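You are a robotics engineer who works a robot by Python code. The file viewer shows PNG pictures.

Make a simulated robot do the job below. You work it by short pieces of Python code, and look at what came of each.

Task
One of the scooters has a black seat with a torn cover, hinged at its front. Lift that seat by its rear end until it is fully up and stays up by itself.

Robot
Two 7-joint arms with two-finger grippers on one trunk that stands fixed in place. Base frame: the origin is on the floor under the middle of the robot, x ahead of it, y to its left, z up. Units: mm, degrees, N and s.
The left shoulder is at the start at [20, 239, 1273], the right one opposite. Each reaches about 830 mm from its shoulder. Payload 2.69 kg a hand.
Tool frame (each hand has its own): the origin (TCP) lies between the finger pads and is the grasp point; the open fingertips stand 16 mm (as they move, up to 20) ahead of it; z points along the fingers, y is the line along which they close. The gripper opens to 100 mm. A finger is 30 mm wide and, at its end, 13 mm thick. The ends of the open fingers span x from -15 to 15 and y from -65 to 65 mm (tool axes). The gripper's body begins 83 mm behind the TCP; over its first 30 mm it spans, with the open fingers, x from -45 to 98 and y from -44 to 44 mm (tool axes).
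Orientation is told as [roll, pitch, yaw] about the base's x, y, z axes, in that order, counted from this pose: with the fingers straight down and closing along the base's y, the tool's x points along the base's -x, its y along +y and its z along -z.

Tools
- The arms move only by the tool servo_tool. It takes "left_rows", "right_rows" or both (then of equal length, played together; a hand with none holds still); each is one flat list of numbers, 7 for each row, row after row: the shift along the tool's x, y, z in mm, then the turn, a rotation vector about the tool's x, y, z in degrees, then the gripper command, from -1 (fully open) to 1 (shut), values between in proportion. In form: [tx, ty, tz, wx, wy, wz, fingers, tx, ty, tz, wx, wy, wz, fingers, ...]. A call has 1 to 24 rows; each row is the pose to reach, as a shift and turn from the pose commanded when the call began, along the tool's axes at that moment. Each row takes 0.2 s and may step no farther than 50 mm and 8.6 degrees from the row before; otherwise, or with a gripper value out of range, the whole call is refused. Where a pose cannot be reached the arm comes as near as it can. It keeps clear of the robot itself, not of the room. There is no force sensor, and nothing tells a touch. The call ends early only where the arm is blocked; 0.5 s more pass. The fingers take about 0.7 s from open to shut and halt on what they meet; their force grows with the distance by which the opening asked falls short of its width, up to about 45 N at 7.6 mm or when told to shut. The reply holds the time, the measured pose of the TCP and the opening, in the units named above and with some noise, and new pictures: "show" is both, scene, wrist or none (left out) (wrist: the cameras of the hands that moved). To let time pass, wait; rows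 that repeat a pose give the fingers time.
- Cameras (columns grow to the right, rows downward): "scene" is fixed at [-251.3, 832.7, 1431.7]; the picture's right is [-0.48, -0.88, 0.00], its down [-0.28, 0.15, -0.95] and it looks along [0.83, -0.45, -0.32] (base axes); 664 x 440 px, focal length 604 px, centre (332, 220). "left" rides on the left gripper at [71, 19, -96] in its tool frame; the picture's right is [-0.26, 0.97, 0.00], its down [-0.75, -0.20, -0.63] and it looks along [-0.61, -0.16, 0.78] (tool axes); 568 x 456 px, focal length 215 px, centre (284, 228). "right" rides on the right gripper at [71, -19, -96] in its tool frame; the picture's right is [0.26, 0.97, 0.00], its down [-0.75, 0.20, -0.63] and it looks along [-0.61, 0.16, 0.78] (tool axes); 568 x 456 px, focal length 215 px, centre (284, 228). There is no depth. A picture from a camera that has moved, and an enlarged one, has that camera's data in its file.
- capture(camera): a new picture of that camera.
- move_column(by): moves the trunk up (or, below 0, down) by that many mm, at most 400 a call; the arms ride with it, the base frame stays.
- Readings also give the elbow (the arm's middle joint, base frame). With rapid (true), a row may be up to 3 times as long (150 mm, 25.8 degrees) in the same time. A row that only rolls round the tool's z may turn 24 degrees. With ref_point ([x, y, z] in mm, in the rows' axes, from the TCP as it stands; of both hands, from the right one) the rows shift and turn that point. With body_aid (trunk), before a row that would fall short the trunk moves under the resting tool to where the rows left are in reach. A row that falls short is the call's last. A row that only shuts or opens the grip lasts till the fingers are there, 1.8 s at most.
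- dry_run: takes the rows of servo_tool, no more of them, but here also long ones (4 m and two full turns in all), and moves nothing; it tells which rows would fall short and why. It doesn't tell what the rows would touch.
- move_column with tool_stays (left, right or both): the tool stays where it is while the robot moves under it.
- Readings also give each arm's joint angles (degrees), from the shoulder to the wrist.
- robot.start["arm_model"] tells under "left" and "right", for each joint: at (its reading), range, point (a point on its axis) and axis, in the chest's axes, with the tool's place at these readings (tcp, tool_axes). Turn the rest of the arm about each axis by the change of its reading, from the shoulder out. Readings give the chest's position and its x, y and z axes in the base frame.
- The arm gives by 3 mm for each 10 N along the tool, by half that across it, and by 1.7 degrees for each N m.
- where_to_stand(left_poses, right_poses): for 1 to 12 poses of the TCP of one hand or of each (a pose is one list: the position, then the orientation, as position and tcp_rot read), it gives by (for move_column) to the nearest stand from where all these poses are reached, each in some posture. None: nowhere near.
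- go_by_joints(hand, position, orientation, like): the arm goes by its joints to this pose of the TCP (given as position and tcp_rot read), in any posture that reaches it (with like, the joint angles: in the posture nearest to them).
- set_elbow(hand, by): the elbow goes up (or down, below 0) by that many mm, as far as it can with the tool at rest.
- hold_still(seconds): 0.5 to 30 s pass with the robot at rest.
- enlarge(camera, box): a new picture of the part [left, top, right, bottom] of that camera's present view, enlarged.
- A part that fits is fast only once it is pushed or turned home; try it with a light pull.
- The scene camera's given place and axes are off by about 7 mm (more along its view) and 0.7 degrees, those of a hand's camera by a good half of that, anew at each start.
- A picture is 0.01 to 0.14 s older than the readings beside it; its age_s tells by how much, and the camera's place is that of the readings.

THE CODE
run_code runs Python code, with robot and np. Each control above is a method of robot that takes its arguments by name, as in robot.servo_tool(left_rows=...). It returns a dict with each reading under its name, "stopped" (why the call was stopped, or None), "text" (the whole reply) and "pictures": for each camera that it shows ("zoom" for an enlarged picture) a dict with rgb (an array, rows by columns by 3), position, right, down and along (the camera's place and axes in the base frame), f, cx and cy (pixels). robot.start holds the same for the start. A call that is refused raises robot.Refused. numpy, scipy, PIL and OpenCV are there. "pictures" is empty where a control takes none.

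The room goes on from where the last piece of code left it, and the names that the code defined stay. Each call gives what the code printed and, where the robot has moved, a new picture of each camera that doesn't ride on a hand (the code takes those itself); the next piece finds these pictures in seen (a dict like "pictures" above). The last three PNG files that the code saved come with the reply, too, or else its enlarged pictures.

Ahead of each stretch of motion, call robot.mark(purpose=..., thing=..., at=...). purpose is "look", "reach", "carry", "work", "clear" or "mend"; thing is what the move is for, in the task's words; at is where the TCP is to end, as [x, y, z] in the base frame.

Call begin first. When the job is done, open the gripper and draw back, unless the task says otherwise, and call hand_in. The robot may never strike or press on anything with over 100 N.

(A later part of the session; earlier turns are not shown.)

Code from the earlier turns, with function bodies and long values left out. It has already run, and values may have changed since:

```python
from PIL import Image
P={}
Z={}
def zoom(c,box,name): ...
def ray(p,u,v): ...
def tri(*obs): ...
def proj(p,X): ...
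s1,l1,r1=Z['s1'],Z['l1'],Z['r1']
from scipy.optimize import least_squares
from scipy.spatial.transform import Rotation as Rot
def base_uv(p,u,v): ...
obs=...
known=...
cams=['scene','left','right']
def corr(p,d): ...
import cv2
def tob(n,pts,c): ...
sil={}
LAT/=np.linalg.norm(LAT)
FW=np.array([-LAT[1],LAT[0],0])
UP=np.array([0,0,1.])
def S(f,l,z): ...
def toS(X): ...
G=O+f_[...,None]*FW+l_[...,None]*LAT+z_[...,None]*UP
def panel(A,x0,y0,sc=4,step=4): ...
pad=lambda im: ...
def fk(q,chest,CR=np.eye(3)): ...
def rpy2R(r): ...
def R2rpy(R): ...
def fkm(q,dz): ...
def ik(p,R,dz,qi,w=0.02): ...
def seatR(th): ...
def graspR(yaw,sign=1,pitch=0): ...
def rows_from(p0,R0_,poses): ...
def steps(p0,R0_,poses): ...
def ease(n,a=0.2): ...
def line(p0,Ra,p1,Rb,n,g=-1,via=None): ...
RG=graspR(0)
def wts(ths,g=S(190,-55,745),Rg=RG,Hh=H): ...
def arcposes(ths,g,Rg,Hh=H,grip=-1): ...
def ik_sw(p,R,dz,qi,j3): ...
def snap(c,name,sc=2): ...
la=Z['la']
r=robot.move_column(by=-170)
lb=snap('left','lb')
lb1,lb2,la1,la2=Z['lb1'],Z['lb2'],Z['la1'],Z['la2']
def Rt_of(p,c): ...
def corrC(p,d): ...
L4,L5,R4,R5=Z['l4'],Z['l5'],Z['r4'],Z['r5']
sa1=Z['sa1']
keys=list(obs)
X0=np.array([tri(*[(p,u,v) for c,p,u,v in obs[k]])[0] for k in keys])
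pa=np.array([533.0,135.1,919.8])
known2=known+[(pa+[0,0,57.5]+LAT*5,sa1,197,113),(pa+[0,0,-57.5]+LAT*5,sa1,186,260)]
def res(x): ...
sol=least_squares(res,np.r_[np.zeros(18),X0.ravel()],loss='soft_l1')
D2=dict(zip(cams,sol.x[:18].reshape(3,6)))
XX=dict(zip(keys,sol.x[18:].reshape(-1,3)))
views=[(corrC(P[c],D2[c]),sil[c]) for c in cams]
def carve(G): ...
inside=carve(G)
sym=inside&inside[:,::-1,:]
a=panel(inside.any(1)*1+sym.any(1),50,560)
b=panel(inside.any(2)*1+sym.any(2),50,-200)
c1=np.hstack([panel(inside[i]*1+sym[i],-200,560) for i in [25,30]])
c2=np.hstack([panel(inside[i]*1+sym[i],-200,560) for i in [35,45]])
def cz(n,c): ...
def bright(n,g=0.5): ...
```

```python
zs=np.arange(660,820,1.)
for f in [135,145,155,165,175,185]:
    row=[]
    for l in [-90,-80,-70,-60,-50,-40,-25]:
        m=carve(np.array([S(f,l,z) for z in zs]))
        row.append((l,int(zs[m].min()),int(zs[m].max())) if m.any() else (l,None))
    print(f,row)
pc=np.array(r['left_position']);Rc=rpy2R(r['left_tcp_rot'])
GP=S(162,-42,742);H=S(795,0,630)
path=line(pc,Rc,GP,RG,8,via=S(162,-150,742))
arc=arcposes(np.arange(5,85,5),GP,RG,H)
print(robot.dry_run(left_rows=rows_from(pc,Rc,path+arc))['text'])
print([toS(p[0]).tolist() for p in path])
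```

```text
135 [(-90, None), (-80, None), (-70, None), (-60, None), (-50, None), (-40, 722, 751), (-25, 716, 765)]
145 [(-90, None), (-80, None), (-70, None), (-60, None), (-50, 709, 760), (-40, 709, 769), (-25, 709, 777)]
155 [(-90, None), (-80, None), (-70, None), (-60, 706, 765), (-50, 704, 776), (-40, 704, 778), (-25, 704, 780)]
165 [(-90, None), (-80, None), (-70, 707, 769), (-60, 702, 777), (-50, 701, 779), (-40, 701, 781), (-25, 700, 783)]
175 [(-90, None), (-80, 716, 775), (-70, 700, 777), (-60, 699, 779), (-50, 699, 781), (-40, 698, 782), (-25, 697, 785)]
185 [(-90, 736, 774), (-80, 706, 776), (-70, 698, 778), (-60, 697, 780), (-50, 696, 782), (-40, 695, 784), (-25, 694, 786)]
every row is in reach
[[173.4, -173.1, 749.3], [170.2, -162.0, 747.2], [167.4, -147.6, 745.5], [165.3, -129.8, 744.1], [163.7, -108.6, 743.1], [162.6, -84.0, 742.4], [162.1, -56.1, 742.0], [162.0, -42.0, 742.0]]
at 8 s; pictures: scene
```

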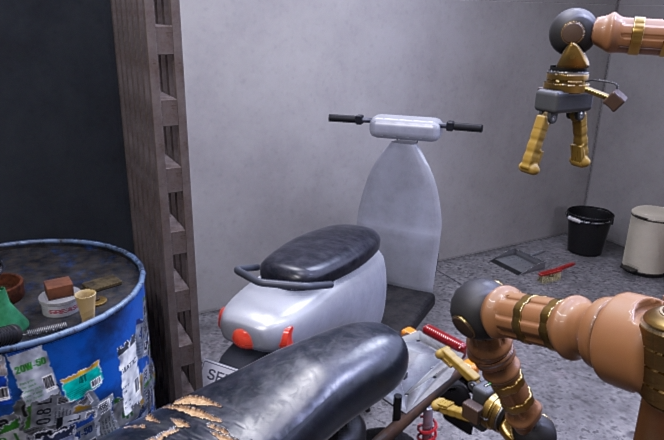

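```python
GP=S(163,-49,740)
robot.mark(purpose="reach",thing="rear end of the torn black seat",at=[float(x) for x in GP])
path=line(pc,Rc,GP,RG,7,via=S(163,-140,740))
print(steps(pc,Rc,path))
r=robot.servo_tool(left_rows=rows_from(pc,Rc,path));print(r['text'])
print(toS(r['left_position']))
snap('left','lc')
zoom("scene",[340,310,500,430],"sc1")
```

```text
[(7.1, 0.0), (16.0, 0.0), (18.7, 0.0), (21.5, 0.0), (24.3, 0.0), (27.3, 0.0), (15.0, 0.0)]
clock: 9.8
left_position: [658.2, 148.0, 739.2]
left_tcp_rot: [-90.3, -0.1, 100.9]
left_opening: 100.0
left_joint angles: [75.3, -0.5, 27.7, 58.7, 2.8, 78.1, 62.5]
left_elbow: [325.1, 222.4, 995.8]
right_position: [431.6, 27.2, 1206.1]
right_tcp_rot: [-0.2, 0.1, -0.1]
right_opening: 100.3
right_joint angles: [155.0, -11.9, 37.9, 60.6, -7.2, -91.9, 38.7]
right_elbow: [173.6, -152.7, 1373.7]
left joints allow a turn about the tool's z of: [160.0, -130.0]
trunk travel left (down, up): [-330.0, 360.0]
chest position: [18.9, 0.5, 1103.0]
chest axes: [[0.9999, -0.0001, -0.0173], [0.0001, 1.0, 0.0], [0.0173, 0.0, 0.9999]]
[162.1 -51.5 739.2]
sc1 (440, 664, 3) {'position': array([-251.3,  832.7, 1431.7]), 'right': array([-0.4759, -0.8795,  0.    ]), 'down': array([-0.2844,  0.1539, -0.9463]), 'along': array([ 0.8323, -0.4503, -0.3233]), 'f': 2216.3, 'cx': 9.3, 'cy': -330.0, 'age_s': 0.06}
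at 10 s; pictures: scene, lc.png, sc1.png
```

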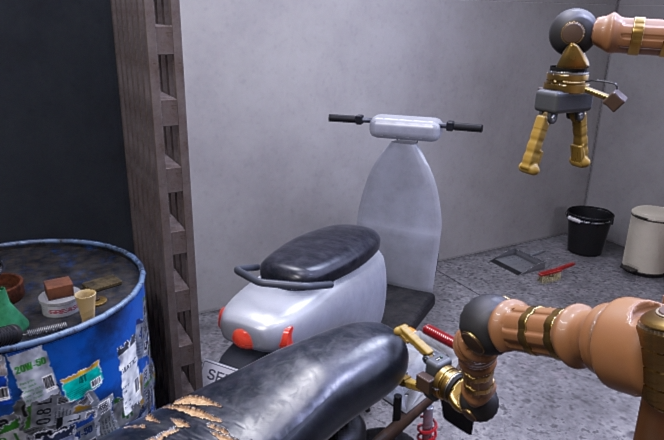

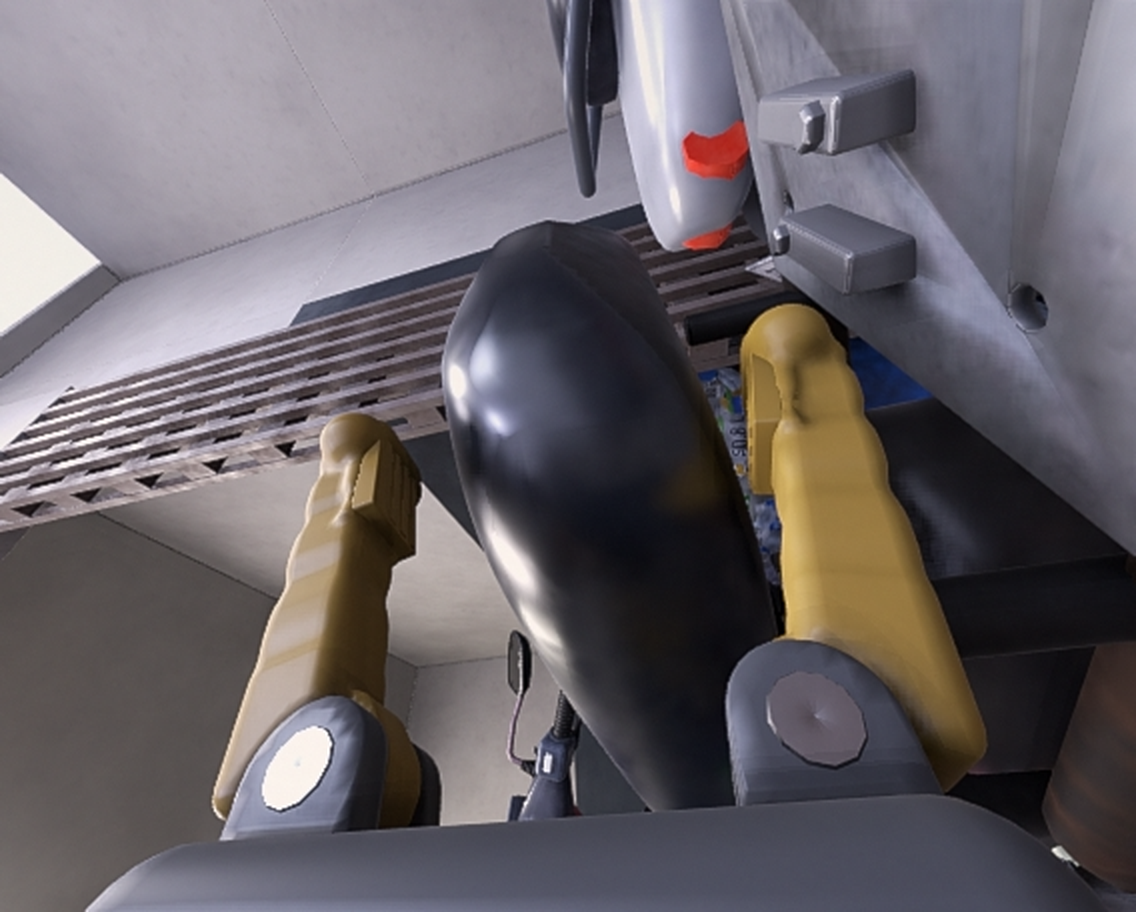

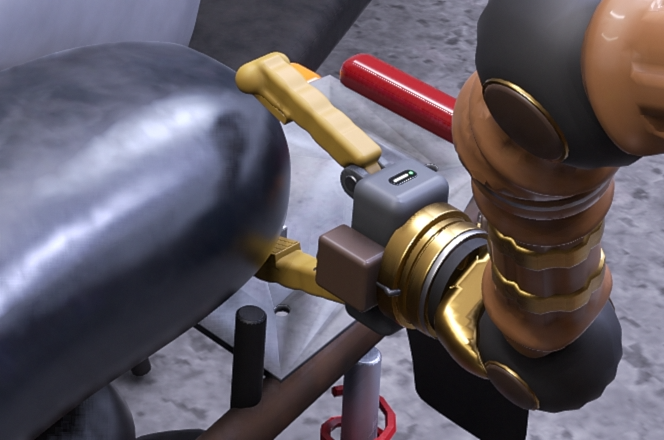

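```python
views.append((corrC(Z['lc'],D2['left']),np.array([(550,221),(525,228),(497,243),(470,285),(450,325),(442,365),(446,415),(460,480),(480,545),(515,610),(560,685),(605,755),(650,810),(700,900),(850,900),(778,625),(765,565),(745,495),(715,420),(690,360),(665,305),(638,255),(618,233),(585,224)])/2))
for f in [135,145,155,165,175,185]:
    row=[]
    for l in [-90,-80,-70,-60,-50,-40,-25]:
        m=carve(np.array([S(f,l,z) for z in zs]))
        row.append((l,int(zs[m].min()),int(zs[m].max())) if m.any() else (l,None))
    print(f,row)
zoom("scene",[100,330,320,440],"sc2")
```

```text
135 [(-90, None), (-80, None), (-70, None), (-60, None), (-50, None), (-40, 722, 751), (-25, 716, 765)]
145 [(-90, None), (-80, None), (-70, None), (-60, None), (-50, 709, 760), (-40, 709, 769), (-25, 709, 777)]
155 [(-90, None), (-80, None), (-70, None), (-60, 706, 765), (-50, 704, 772), (-40, 704, 776), (-25, 704, 780)]
165 [(-90, None), (-80, None), (-70, 707, 767), (-60, 702, 771), (-50, 702, 775), (-40, 701, 778), (-25, 701, 783)]
175 [(-90, None), (-80, 716, 763), (-70, 700, 769), (-60, 699, 773), (-50, 699, 777), (-40, 699, 781), (-25, 699, 785)]
185 [(-90, 736, 757), (-80, 706, 763), (-70, 698, 769), (-60, 697, 775), (-50, 697, 779), (-40, 696, 783), (-25, 696, 786)]
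sc2 (440, 664, 3) {'position': array([-251.3,  832.7, 1431.7]), 'right': array([-0.4759, -0.8795,  0.    ]), 'down': array([-0.2844,  0.1539, -0.9463]), 'along': array([ 0.8323, -0.4503, -0.3233]), 'f': 1824.3, 'cx': 700.2, 'cy': -224.0, 'age_s': 0.06}
at 10 s; pictures: sc2.png
```

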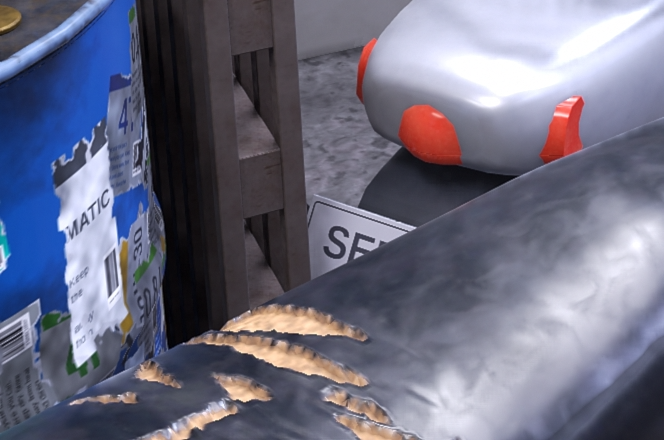

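```python
pc,Rc=GP.copy(),RG.copy()
GP=S(169,-44,740)
gw=lambda w:1-w/50
path=[((pc+GP)/2,RG,gw(90)),(GP,RG,gw(78)),(GP,RG,gw(67)),(GP,RG,gw(67))]
r=robot.servo_tool(left_rows=rows_from(pc,Rc,path));print(r['text'])
print(toS(r['left_position']))
snap('left','ld')
zoom("scene",[340,310,500,430],"sd1")
zoom("scene",[100,330,320,440],"sd2")
```

```text
clock: 10.8
left_position: [658.6, 149.1, 737.5]
left_tcp_rot: [-90.0, 0.1, 100.6]
left_opening: 80.4
left_joint angles: [75.1, -0.4, 27.7, 58.4, 2.5, 77.5, 62.9]
left_elbow: [325.0, 225.0, 995.3]
right_position: [430.6, 27.0, 1207.5]
right_tcp_rot: [-0.2, 0.1, -0.1]
right_opening: 100.3
right_joint angles: [154.9, -11.9, 37.9, 60.6, -7.2, -92.0, 38.7]
right_elbow: [171.7, -155.6, 1374.9]
left joints allow a turn about the tool's z of: [170.0, -130.0]
trunk travel left (down, up): [-330.0, 360.0]
chest position: [18.7, -0.2, 1103.8]
chest axes: [[0.9999, 0.0, -0.0172], [0.0001, 1.0, 0.0006], [0.0172, -0.0006, 0.9999]]
[163.1 -50.9 737.5]
sd1 (440, 664, 3) {'position': array([-251.3,  832.7, 1431.7]), 'right': array([-0.4759, -0.8795,  0.    ]), 'down': array([-0.2844,  0.1539, -0.9463]), 'along': array([ 0.8323, -0.4503, -0.3233]), 'f': 2216.3, 'cx': 9.3, 'cy': -330.0, 'age_s': 0.11}
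sd2 (440, 664, 3) {'position': array([-251.3,  832.7, 1431.7]), 'right': array([-0.4759, -0.8795,  0.    ]), 'down': array([-0.2844,  0.1539, -0.9463]), 'along': array([ 0.8323, -0.4503, -0.3233]), 'f': 1824.3, 'cx': 700.2, 'cy': -224.0, 'age_s': 0.11}
at 11 s; pictures: scene, ld.png, sd1.png, sd2.png
```

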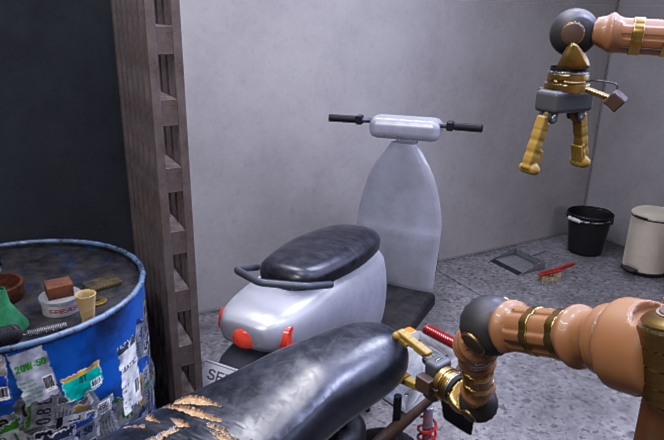

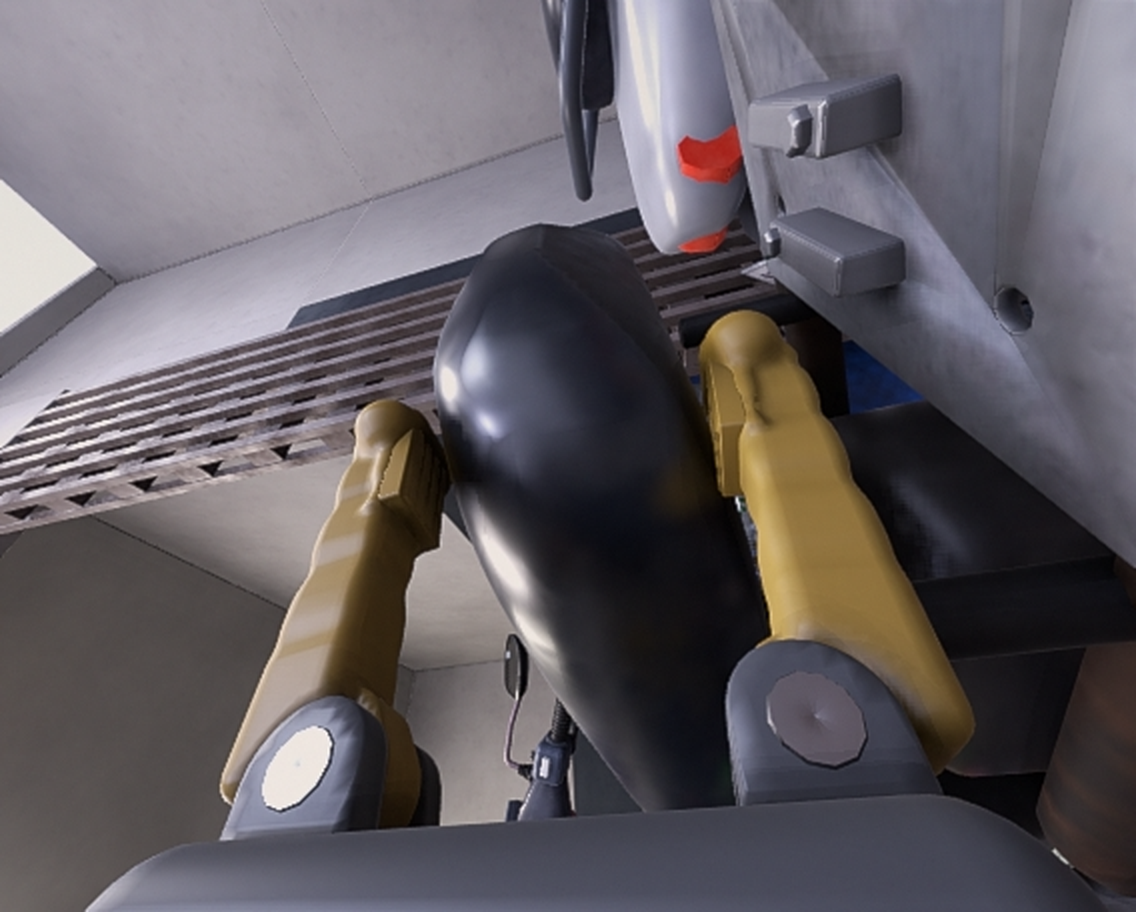

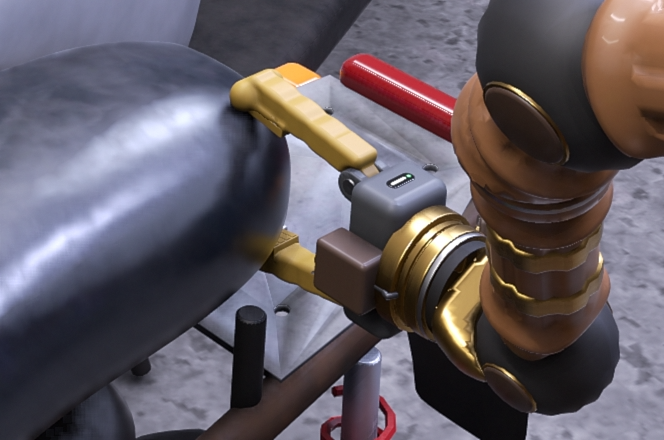

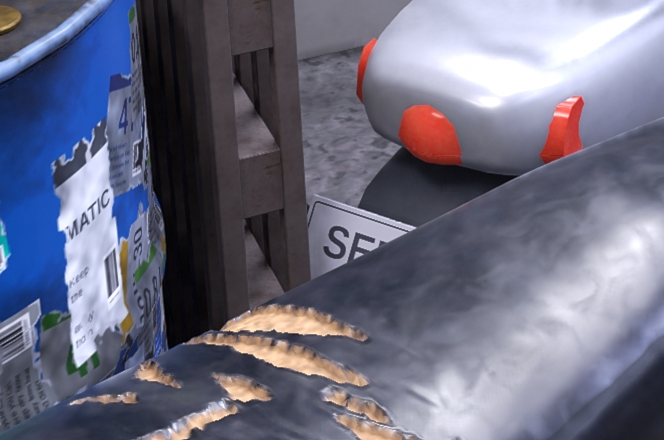

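```python
CMD=(S(168,-46.5,739.2),RG.copy())
REF=S(165.5,-48.5,739)
H=S(795,0,630)
log=[(0,np.array(r['left_position']),rpy2R(r['left_tcp_rot']),r['left_opening'])]
ths=16*ease(8,0.3)
path=arcposes(ths,REF,RG,H,grip=gw(75))
print(steps(*CMD,path))
robot.mark(purpose="work",thing="torn black seat, lifted by its rear end",at=[float(x) for x in path[-1][0]])
r=robot.servo_tool(left_rows=rows_from(*CMD,path));print(r['text'])
CMD=path[-1][:2]
def report(r,th):
    p=np.array(r['left_position']);R=rpy2R(r['left_tcp_rot'])
    log.append((th,p,R,r['left_opening']))
    print('meas',toS(p),'cmd',toS(CMD[0]),'dev tool',(CMD[1].T@(p-CMD[0])).round(1),'rot dev',np.degrees(Rot.from_matrix(CMD[1].T@R).as_rotvec()).round(1))
report(r,16)
snap('left','le')
zoom("scene",[100,260,320,420],"se2")
zoom("scene",[270,210,450,350],"se1")
```

```text
[(10.1, 0.9), (22.1, 2.0), (28.5, 2.6), (28.5, 2.6), (28.5, 2.6), (28.5, 2.6), (22.1, 2.0), (10.2, 0.9)]
clock: 12.9
left_position: [649.4, 194.5, 909.0]
left_tcp_rot: [-90.2, 15.3, 99.5]
left_opening: 80.4
left_joint angles: [103.2, 16.5, 32.4, 95.9, 0.8, 82.3, 70.3]
left_elbow: [331.2, 314.0, 1152.6]
right_position: [431.6, 25.4, 1206.6]
right_tcp_rot: [-0.1, 0.1, -0.1]
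right_opening: 100.3
right_joint angles: [154.9, -11.9, 37.9, 60.6, -7.2, -91.9, 38.7]
right_elbow: [173.2, -153.9, 1375.8]
left joints allow a turn about the tool's z of: [130.0, -180.0]
trunk travel left (down, up): [-330.0, 360.0]
chest position: [19.7, -3.8, 1104.4]
chest axes: [[0.9999, -0.0001, -0.0173], [0.0001, 1.0, 0.0023], [0.0173, -0.0023, 0.9998]]
meas [209.4 -51.4 909. ] cmd [219.9 -48.5 908.3] dev tool [10.3  2.2 -2.9] rot dev [-0.1  1.2  0.7]
se2 (440, 664, 3) {'position': array([-251.3,  832.7, 1431.7]), 'right': array([-0.4759, -0.8795,  0.    ]), 'down': array([-0.2844,  0.1539, -0.9463]), 'along': array([ 0.8323, -0.4503, -0.3233]), 'f': 1662.2, 'cx': 667.5, 'cy': -110.0, 'age_s': 0.076}
se1 (440, 664, 3) {'position': array([-251.3,  832.7, 1431.7]), 'right': array([-0.4759, -0.8795,  0.    ]), 'down': array([-0.2844,  0.1539, -0.9463]), 'along': array([ 0.8323, -0.4503, -0.3233]), 'f': 1899.7, 'cx': 244.0, 'cy': 31.4, 'age_s': 0.076}
at 13 s; pictures: scene, le.png, se2.png, se1.png
```

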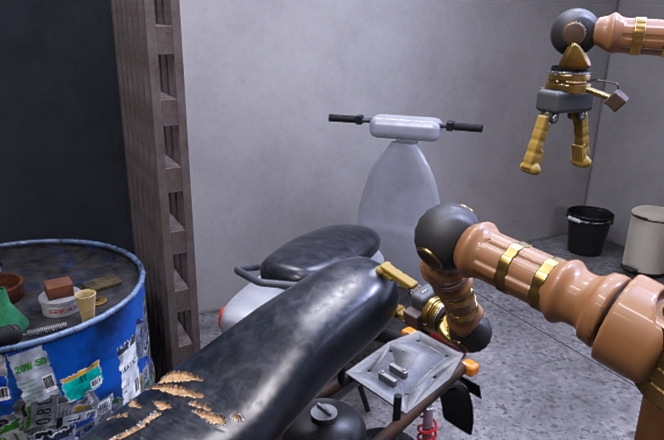

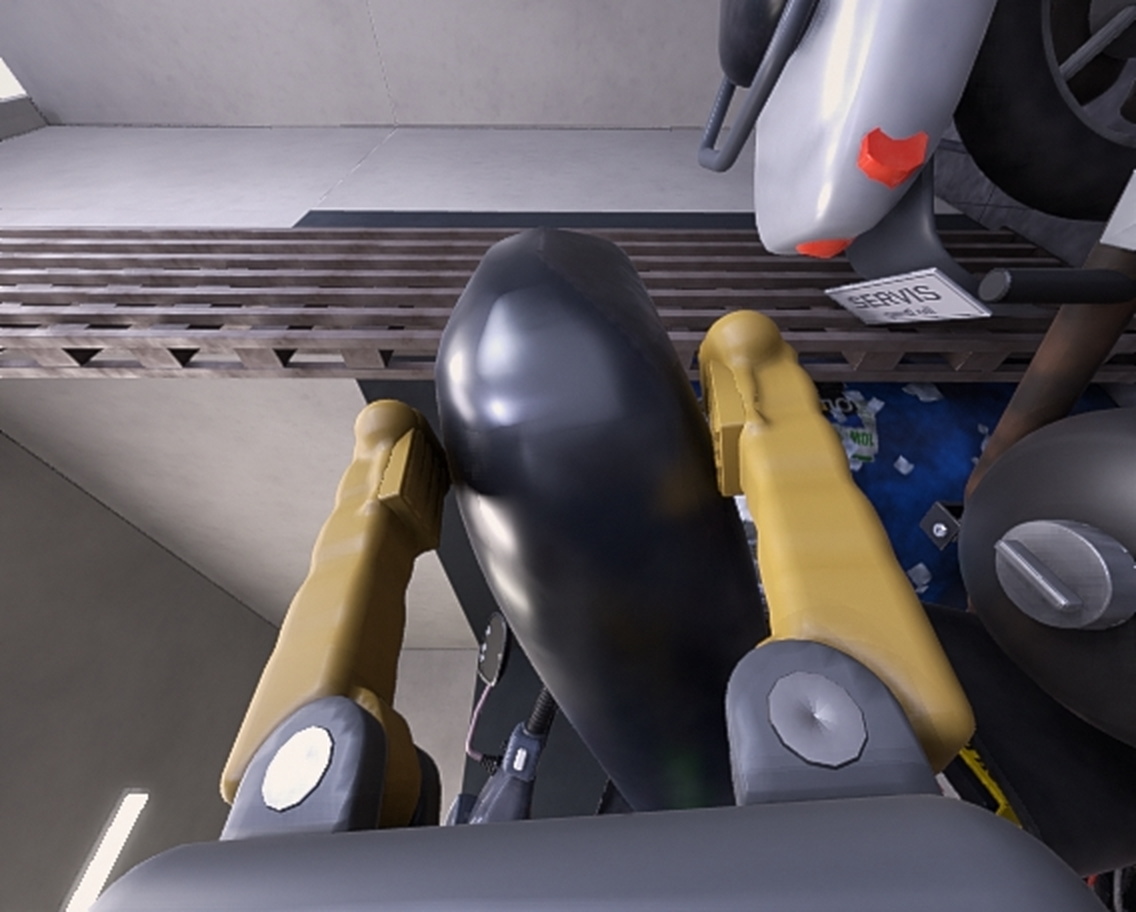

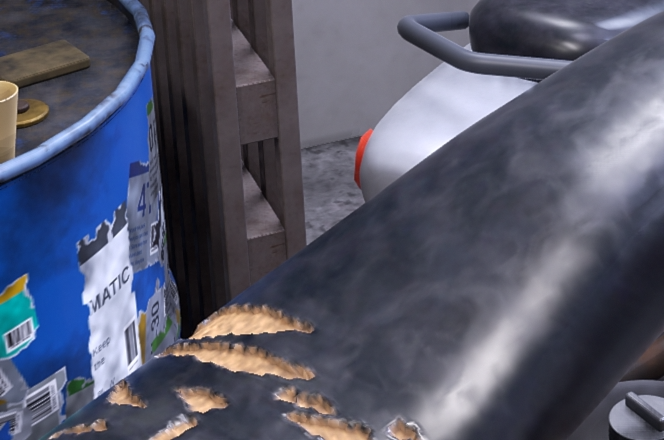

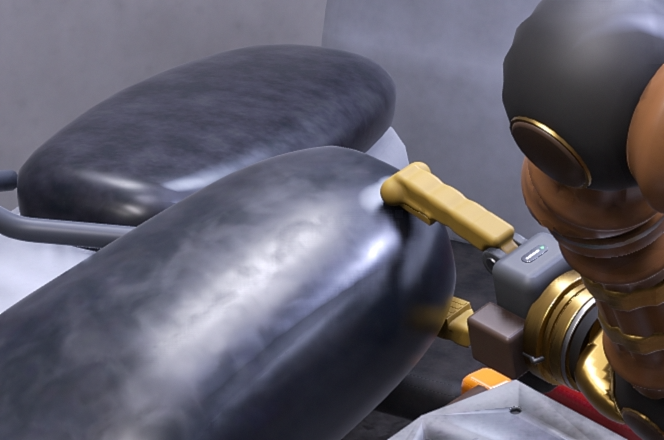

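```python
def rot2(X,Hh,th): return Hh+seatR(th)@(X-Hh)
track={1:[('t1','se2',315,329),('t2','se2',316,376),('t3','se2',303,399),('t4','se2',403,431)]}
base={'t1':('sd2',369,338),'t2':('sd2',369,383),'t3':('sd2',354,403)}
def fitH(verbose=True):
    n=len(log)-1
    def res(x):
        Hh=S(x[0],0,x[1]);ths=x[2:];r=[]
        for i in range(1,n+1):
            th=ths[i-1]
            d=toS(rot2(log[0][1],Hh,th))-toS(log[i][1]) if False else (rot2(log[0][1],Hh,th)-log[i][1])
            r+=[d@FW/1.5,d@UP/1.5]
            for k,nm,u,v in track.get(i,[]):
                off=np.zeros(2)
                if k in base:
                    b=base[k];pb=cz(b[0],'scene');off=(np.array(b[1:])-proj(pb,XX[k]))/pb['f']
                p=cz(nm,'scene')
                r+=list(((proj(p,rot2(XX[k],Hh,th))-[u,v])/p['f']+off)/(0.0012 if k in base else 0.003))
        return np.array(r)
    s=least_squares(res,np.r_[820,650,[l[0] for l in log[1:]]])
    cov=np.linalg.inv(s.jac.T@s.jac)
    print('fit',s.x.round(1),'sd',np.sqrt(np.diag(cov)).round(1),'res',s.fun.round(1))
    return s.x
x=fitH()
```

```text
fit [834.6 648.4  15.1] sd [6.7 3.6 0.2] res [-0.   0.   0.   0.3 -0.3  0.2 -0.1 -0.2  1.  -0.6]
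at 13 s; pictures: none, as the robot has not moved
```

```python
H=S(x[0],0,x[1]);th0=x[2]
REF=log[0][1]+FW*1.0+LAT*1.5
ths=th0+(45-th0)*ease(13,0.25)
path=arcposes(ths,REF,RG,H,grip=gw(75))
print(steps(*CMD,path))
print(robot.dry_run(left_rows=rows_from(*CMD,path))['text'])
robot.mark(purpose="work",thing="torn black seat, lifted by its rear end",at=[float(v) for v in path[-1][0]])
r=robot.servo_tool(left_rows=rows_from(*CMD,path));print(r['text'])
CMD=path[-1][:2]
report(r,45)
snap('left','lf')
zoom("scene",[40,260,260,420],"sf2")
zoom("scene",[170,90,350,230],"sf1")
```

```text
[(11.3, 0.1), (20.3, 1.7), (30.4, 2.6), (33.1, 2.8), (33.1, 2.8), (33.1, 2.8), (33.1, 2.8), (33.1, 2.8), (33.1, 2.8), (33.1, 2.8), (30.4, 2.6), (20.3, 1.7), (10.1, 0.9)]
every row is in reach
clock: 16.1
left_position: [609.4, 399.8, 1186.8]
left_tcp_rot: [-90.4, 44.8, 100.2]
left_opening: 78.7
left_joint angles: [151.0, 58.3, 28.4, 111.7, 9.2, 46.6, 65.3]
left_elbow: [131.1, 506.2, 1252.5]
right_position: [428.8, 26.5, 1207.0]
right_tcp_rot: [-0.2, 0.1, -0.1]
right_opening: 100.3
right_joint angles: [154.9, -11.9, 37.9, 60.7, -7.2, -91.8, 38.7]
right_elbow: [172.7, -152.1, 1376.0]
left joints allow a turn about the tool's z of: [220.0, -140.0]
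trunk travel left (down, up): [-330.0, 360.0]
chest position: [18.5, -1.4, 1104.2]
chest axes: [[0.9999, -0.0001, -0.0162], [0.0001, 1.0, 0.0007], [0.0162, -0.0007, 0.9999]]
meas [ 418.6  -52.3 1186.8] cmd [ 423.5  -49.4 1185.5] dev tool [ 4.4  2.6 -2.9] rot dev [-0.   0.4  0.2]
sf2 (440, 664, 3) {'position': array([-251.3,  832.7, 1431.7]), 'right': array([-0.4759, -0.8795,  0.    ]), 'down': array([-0.2844,  0.1539, -0.9463]), 'along': array([ 0.8323, -0.4503, -0.3233]), 'f': 1662.2, 'cx': 832.5, 'cy': -110.0, 'age_s': 0.076}
sf1 (440, 664, 3) {'position': array([-251.3,  832.7, 1431.7]), 'right': array([-0.4759, -0.8795,  0.    ]), 'down': array([-0.2844,  0.1539, -0.9463]), 'along': array([ 0.8323, -0.4503, -0.3233]), 'f': 1899.7, 'cx': 558.3, 'cy': 408.6, 'age_s': 0.076}
at 16 s; pictures: scene, lf.png, sf2.png, sf1.png
```

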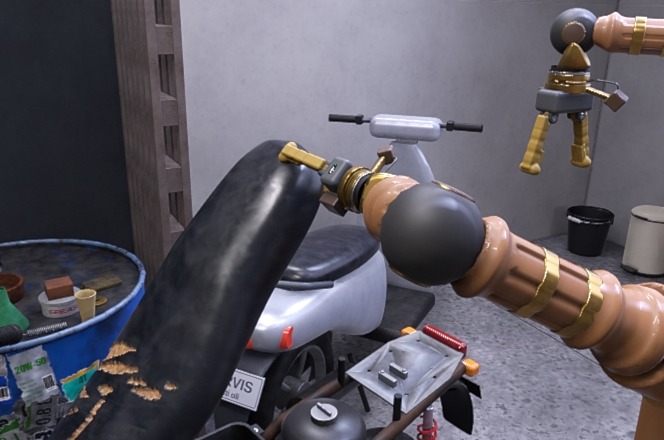

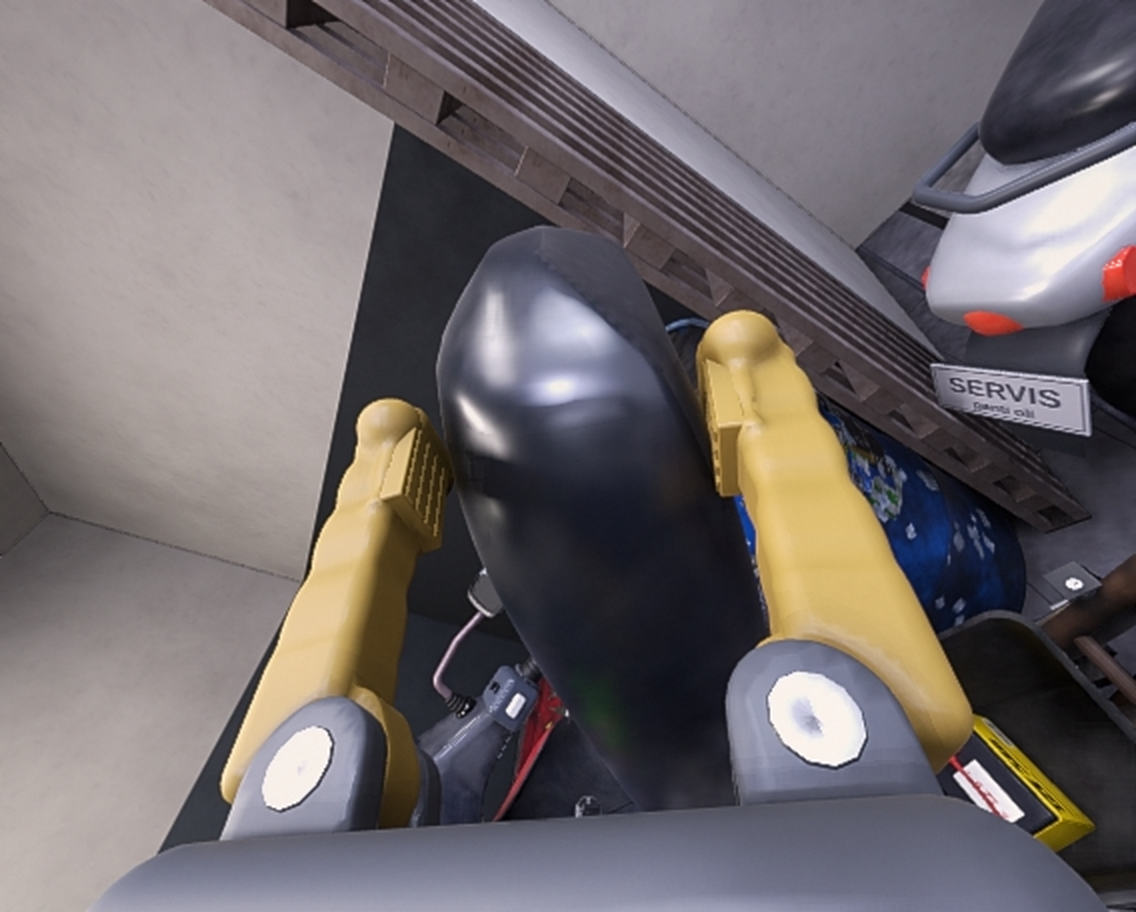

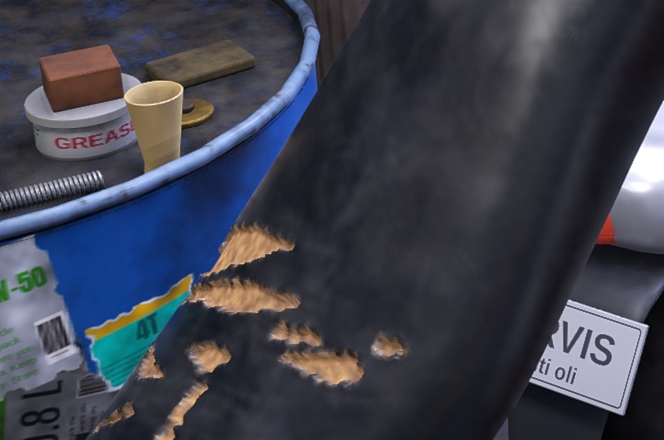

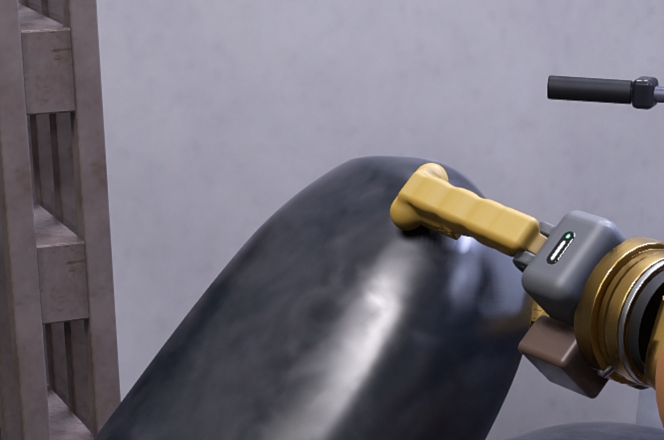

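```python
track[2]=[('t1','sf2',296,246),('t2','sf2',301,302),('t3','sf2',297,334),('t4','sf2',388,347)]
x=fitH()
H=S(x[0],0,x[1]);th0=x[3]
ths=[50,55,60,65,70,73,76,78,80,82,84,86,88,90]
path=arcposes(ths,REF,RG,H,grip=gw(74))
print(robot.dry_run(left_rows=rows_from(*CMD,path))['text'])
qn=np.array(r['left_joint angles'])
for dz in [-170,-70,30,100]:
    q=qn.copy();out=[]
    for th in [45,60,70,76,80,82,84,86,88]:
        p,R,_=arcposes([th],REF,RG,H)[0];q,e,a=ik(p,R,dz,q);out.append((th,round(e),round(q[3])))
    print(dz,out,q.round())
# clearance of the handlebar
a_,b_=S(916,86,980),S(836,207,916)
for th in [70,74,78,82,86,90]:
    hit=[]
    for s in np.linspace(-0.2,0.6,9):
        c=a_+(b_-a_)*s
        c0=rot2(c,H,-th); cS=toS(c0)
        i=int(round((cS[0]-50)/4));j=int(round((cS[1]+200)/4))
        col=sym[i,j]
        hit.append(None if not col.any() else int(cS[2]-(560+4*np.nonzero(col)[0].max())))
    print(th,hit)
```

```text
fit [836.6 649.5  15.   44.7] sd [1.8 1.3 0.1 0.2] res [-0.3  0.1  0.3  0.  -0.1 -0.2  0.1 -0.6  1.1 -0.7  0.7 -0.8  0.3 -0.2
  0.4  1.  -0.9 -0.6  0.8 -0.9]
left hand would fall short: row 9, 10, 11, 12, 13, 14 (row 9: the arm is stretched; short by 18.0 mm and 1.0 degrees; no clear posture reaches the last pose from here; with body_aid the robot looks for a place from which the rows are in reach)
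-170 [(45, 0, 110), (60, 0, 92), (70, 0, 68), (76, 0, 46), (80, 4, 11), (82, 15, 11), (84, 27, 11), (86, 39, 11), (88, 51, 11)] [125.  63. 101.  11. 121.  43. -63.]
-70 [(45, 0, 113), (60, 0, 100), (70, 0, 79), (76, 0, 61), (80, 0, 43), (82, 0, 28), (84, 7, 11), (86, 20, 11), (88, 32, 11)] [110.  67. 105.  11. 136.  44. -74.]
30 [(45, 0, 110), (60, 0, 102), (70, 0, 84), (76, 0, 67), (80, 0, 52), (82, 0, 41), (84, 0, 21), (86, 11, 11), (88, 24, 11)] [101.  69.  59.  11.  22. -44.  87.]
100 [(45, 0, 104), (60, 0, 99), (70, 0, 83), (76, 9, 74), (80, 20, 69), (82, 25, 66), (84, 31, 63), (86, 37, 60), (88, 24, 11)] [ 72.  68. 141.  11. -33. -45.  87.]
70 [116, 110, 101, 95, 93, 100, None, None, None]
74 [95, 90, 81, 75, 70, 76, None, None, None]
78 [70, 69, 59, 54, 49, 48, None, None, None]
82 [43, 43, 38, 33, 24, 27, None, None, None]
86 [20, 20, 15, 7, 2, 2, None, None, None]
90 [-3, -7, -7, -15, -19, -19, None, None, None]
at 16 s; pictures: scene
```

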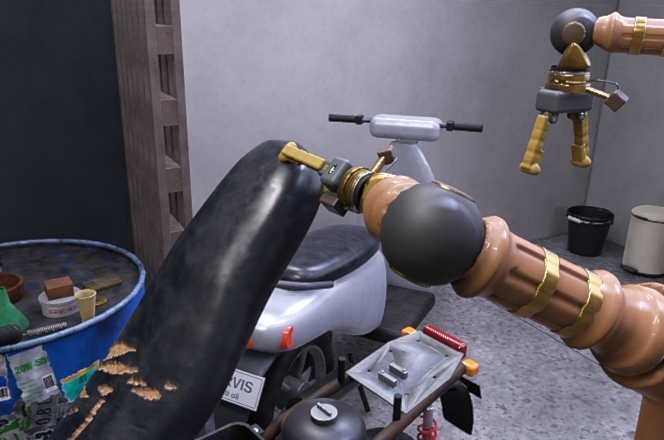

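```python
robot.mark(purpose="work",thing="torn black seat, lifted by its rear end",at=[float(v) for v in CMD[0]])
r=robot.move_column(by=200,tool_stays="left");print(r['text'])
p=np.array(r['left_position']);print(toS(p),toS(CMD[0]))
ths=[50,55,60,65,70,73,76,78,80,81,82,83,84,86,88,90]
path=arcposes(ths,REF,RG,H,grip=gw(74))
print(robot.dry_run(left_rows=rows_from(*CMD,path))['text'])
snap('left','lg')
```

```text
clock: 19.5
left_position: [607.7, 399.3, 1188.1]
left_tcp_rot: [-91.2, 45.1, 100.7]
left_opening: 77.9
left_joint angles: [117.9, 58.3, 31.8, 110.3, -20.9, 63.8, 88.0]
left_elbow: [190.6, 506.1, 1364.4]
right_position: [429.0, 24.8, 1406.9]
right_tcp_rot: [-0.2, 0.0, -0.1]
right_opening: 100.3
right_joint angles: [155.5, -11.7, 38.2, 61.6, -7.1, -91.6, 38.9]
right_elbow: [169.7, -155.7, 1575.8]
trunk travel left (down, up): [-530.0, 160.0]
chest position: [21.8, -0.4, 1302.4]
chest axes: [[0.9999, -0.0001, -0.016], [0.0001, 1.0, 0.001], [0.016, -0.001, 0.9999]]
[ 418.4  -54.1 1188.1] [ 423.5  -49.4 1185.5]
left hand would fall short: row 13, 14, 15, 16 (row 13: the arm is stretched; short by 13.0 mm and 1.0 degrees; no clear posture reaches the last pose from here; with body_aid the robot looks for a place from which the rows are in reach)
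at 20 s; pictures: scene, lg.png
```

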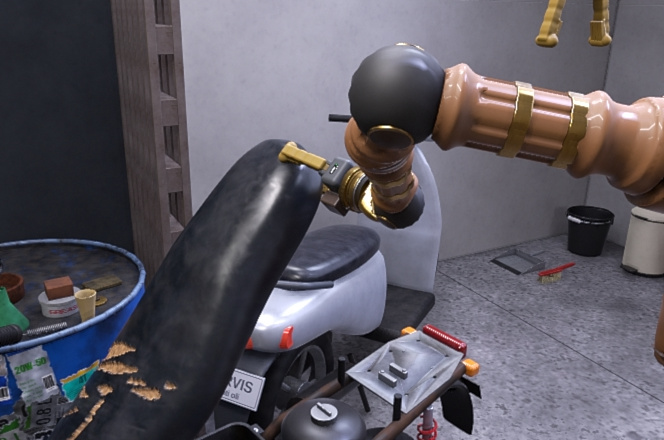

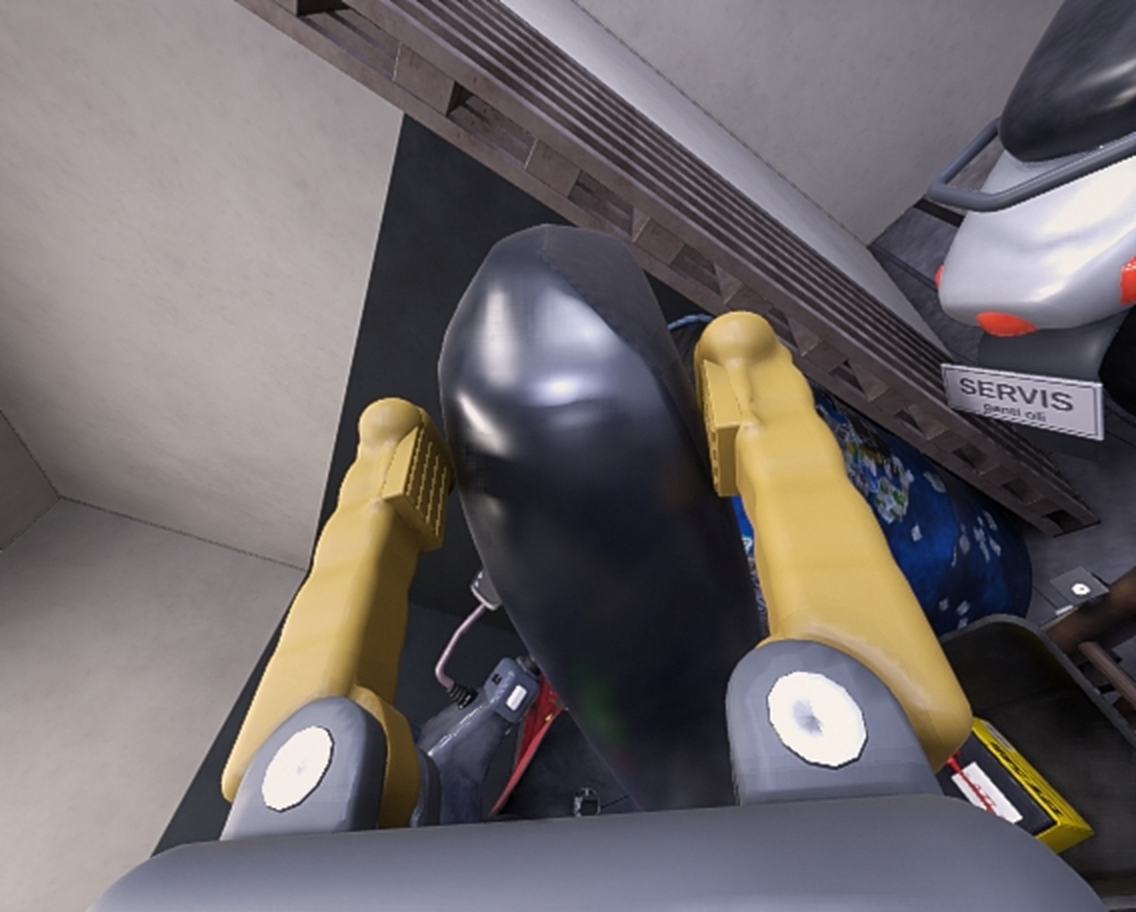

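```python
snap('right','rg')
print(proj(corrC(Z['rg'],D2['right']),H))
u,v=proj(corrC(Z['rg'],D2['right']),H)
zoom("right",[int(u-60),int(v-45),int(u+40),int(v+45)],"rg1");bright('rg1',0.55)
```

```text
[452.0379124  180.36085846]
rg1 (456, 568, 3) {'position': array([ 357.6,    5.8, 1503.6]), 'right': array([-0.2578,  0.9662, -0.0037]), 'down': array([0.7511, 0.2028, 0.6282]), 'along': array([ 0.6078,  0.1592, -0.778 ]), 'f': 1089.1, 'cx': -516.5, 'cy': 471.2, 'age_s': 0.036}
at 20 s; pictures: rg.png, rg1.png
```

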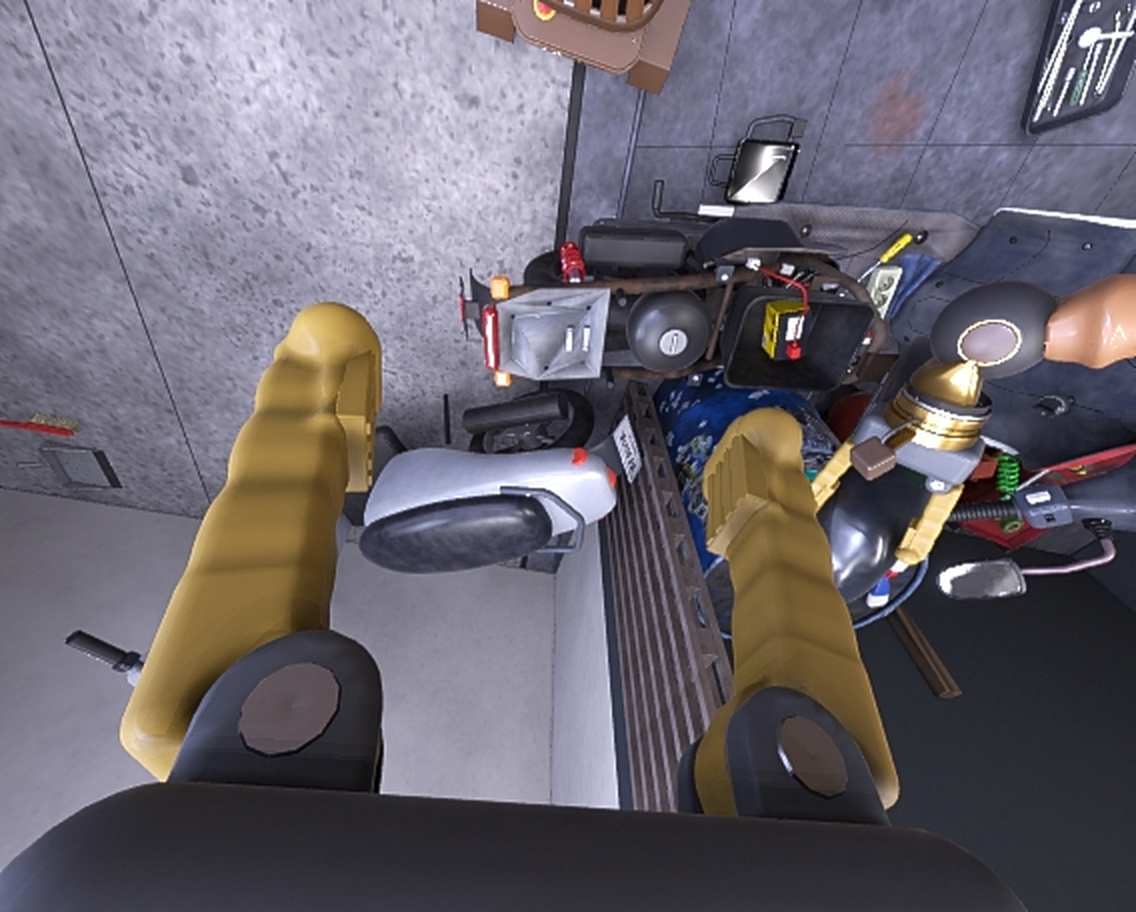

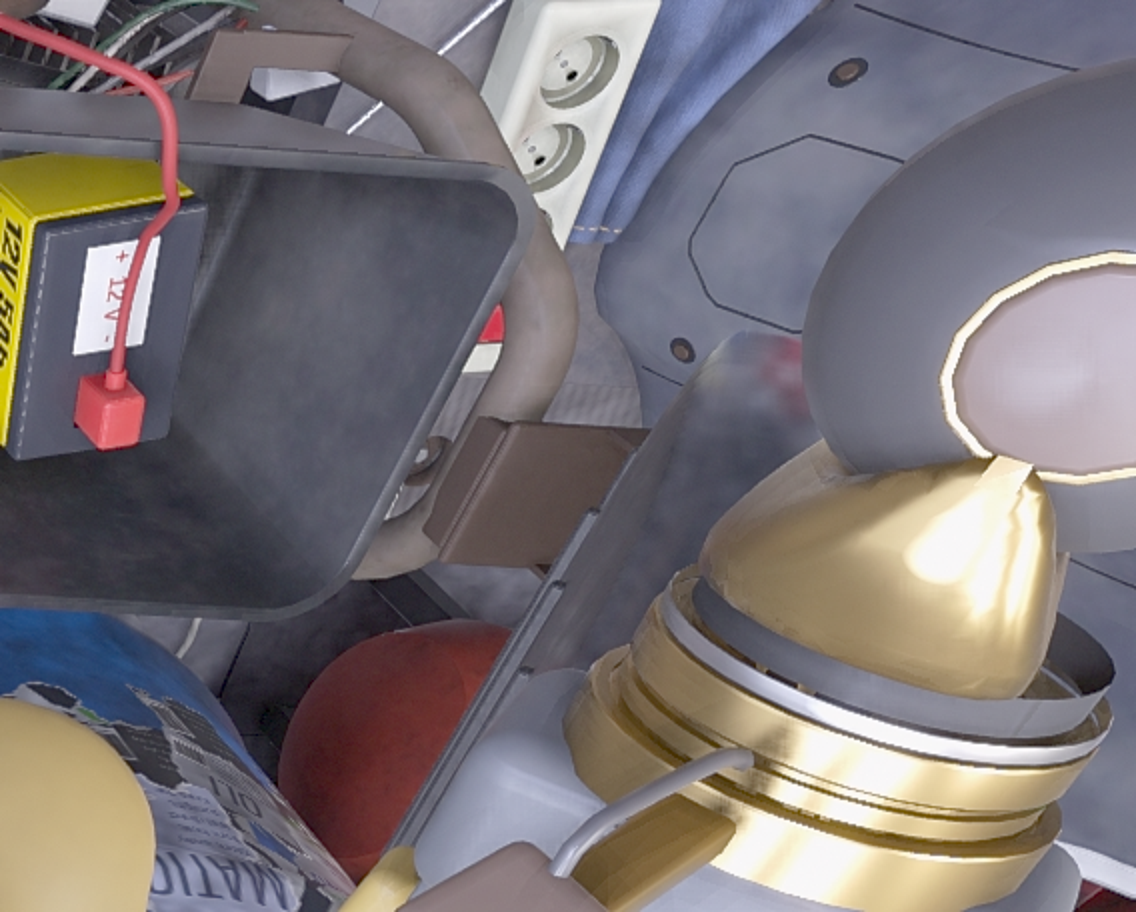

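```python
REF2=log[0][1]+FW*(-1.0)+LAT*0.5
def angle_of(p):
    a=toS(p)-toS(H);b=toS(REF2)-toS(H)
    return np.degrees(np.arctan2(a[2],-a[0])-np.arctan2(b[2],-b[0]))
def go(ths,grip=gw(73)):
    global CMD,r
    path=arcposes(ths,REF2,RG,H,grip=grip)
    r=robot.servo_tool(left_rows=rows_from(*CMD,path))
    CMD=path[-1][:2]
    p=np.array(r['left_position']);R=rpy2R(r['left_tcp_rot'])
    lag=np.radians(ths[-1]-angle_of(p))*680
    print(f"cmd {ths[-1]:.1f} meas {angle_of(p):.2f} lag {lag:.1f} dev",(CMD[1].T@(p-CMD[0])).round(1),np.degrees(Rot.from_matrix(CMD[1].T@R).as_rotvec()).round(1),'open',r['left_opening'],'chest',r['chest position'],r['stopped'],r['left_joint angles'])
    return lag
robot.mark(purpose="work",thing="torn black seat, lifted by its rear end",at=[float(v) for v in arcposes([80],REF2,RG,H)[0][0]])
th=61
lag0=go(45+(th-45)*ease(8,0.3))
lag=lag0
while th<73 and abs(lag-lag0)<3.5 and not r['stopped']:
    lag=go([th+0.75,th+1.5]);th+=1.5
snap('left','lh')
```

```text
cmd 61.0 meas 60.72 lag 3.4 dev [ 2.9  3.  -5.4] [ 0.1  0.8 -0.3] open 76.4 chest [20.1, -0.9, 1302.4] None [146.1, 87.3, 29.0, 101.2, -14.7, 24.1, 78.2]
cmd 62.5 meas 62.10 lag 4.8 dev [ 2.9  4.5 -5.8] [ 0.1  1.  -0.5] open 76.4 chest [20.0, -0.6, 1302.4] None [148.2, 88.9, 28.9, 99.3, -12.6, 20.9, 76.4]
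cmd 64.0 meas 63.72 lag 3.3 dev [ 4.1  2.8 -5.2] [ 0.5  1.3 -1. ] open 76.1 chest [19.1, -1.4, 1302.3] None [149.3, 89.9, 29.3, 96.6, -11.4, 17.7, 76.5]
cmd 65.5 meas 65.38 lag 1.5 dev [ 3.8  0.9 -5.9] [ 0.6  1.6 -1.4] open 76.1 chest [17.6, -1.8, 1303.1] None [150.1, 90.6, 29.9, 93.5, -10.5, 14.0, 76.7]
cmd 67.0 meas 66.91 lag 1.1 dev [ 3.4  0.6 -6.3] [ 0.6  1.4 -1.1] open 76.1 chest [12.6, -2.7, 1302.0] None [149.7, 89.8, 30.5, 89.9, -9.8, 11.0, 78.0]
cmd 68.5 meas 68.54 lag -0.5 dev [ 3.8 -1.  -6.3] [ 0.5  0.4 -0.6] open 76.1 chest [0.9, -1.1, 1302.1] None [144.4, 86.2, 33.3, 84.2, -15.9, 7.8, 88.5]
at 29 s; pictures: scene, lh.png
```

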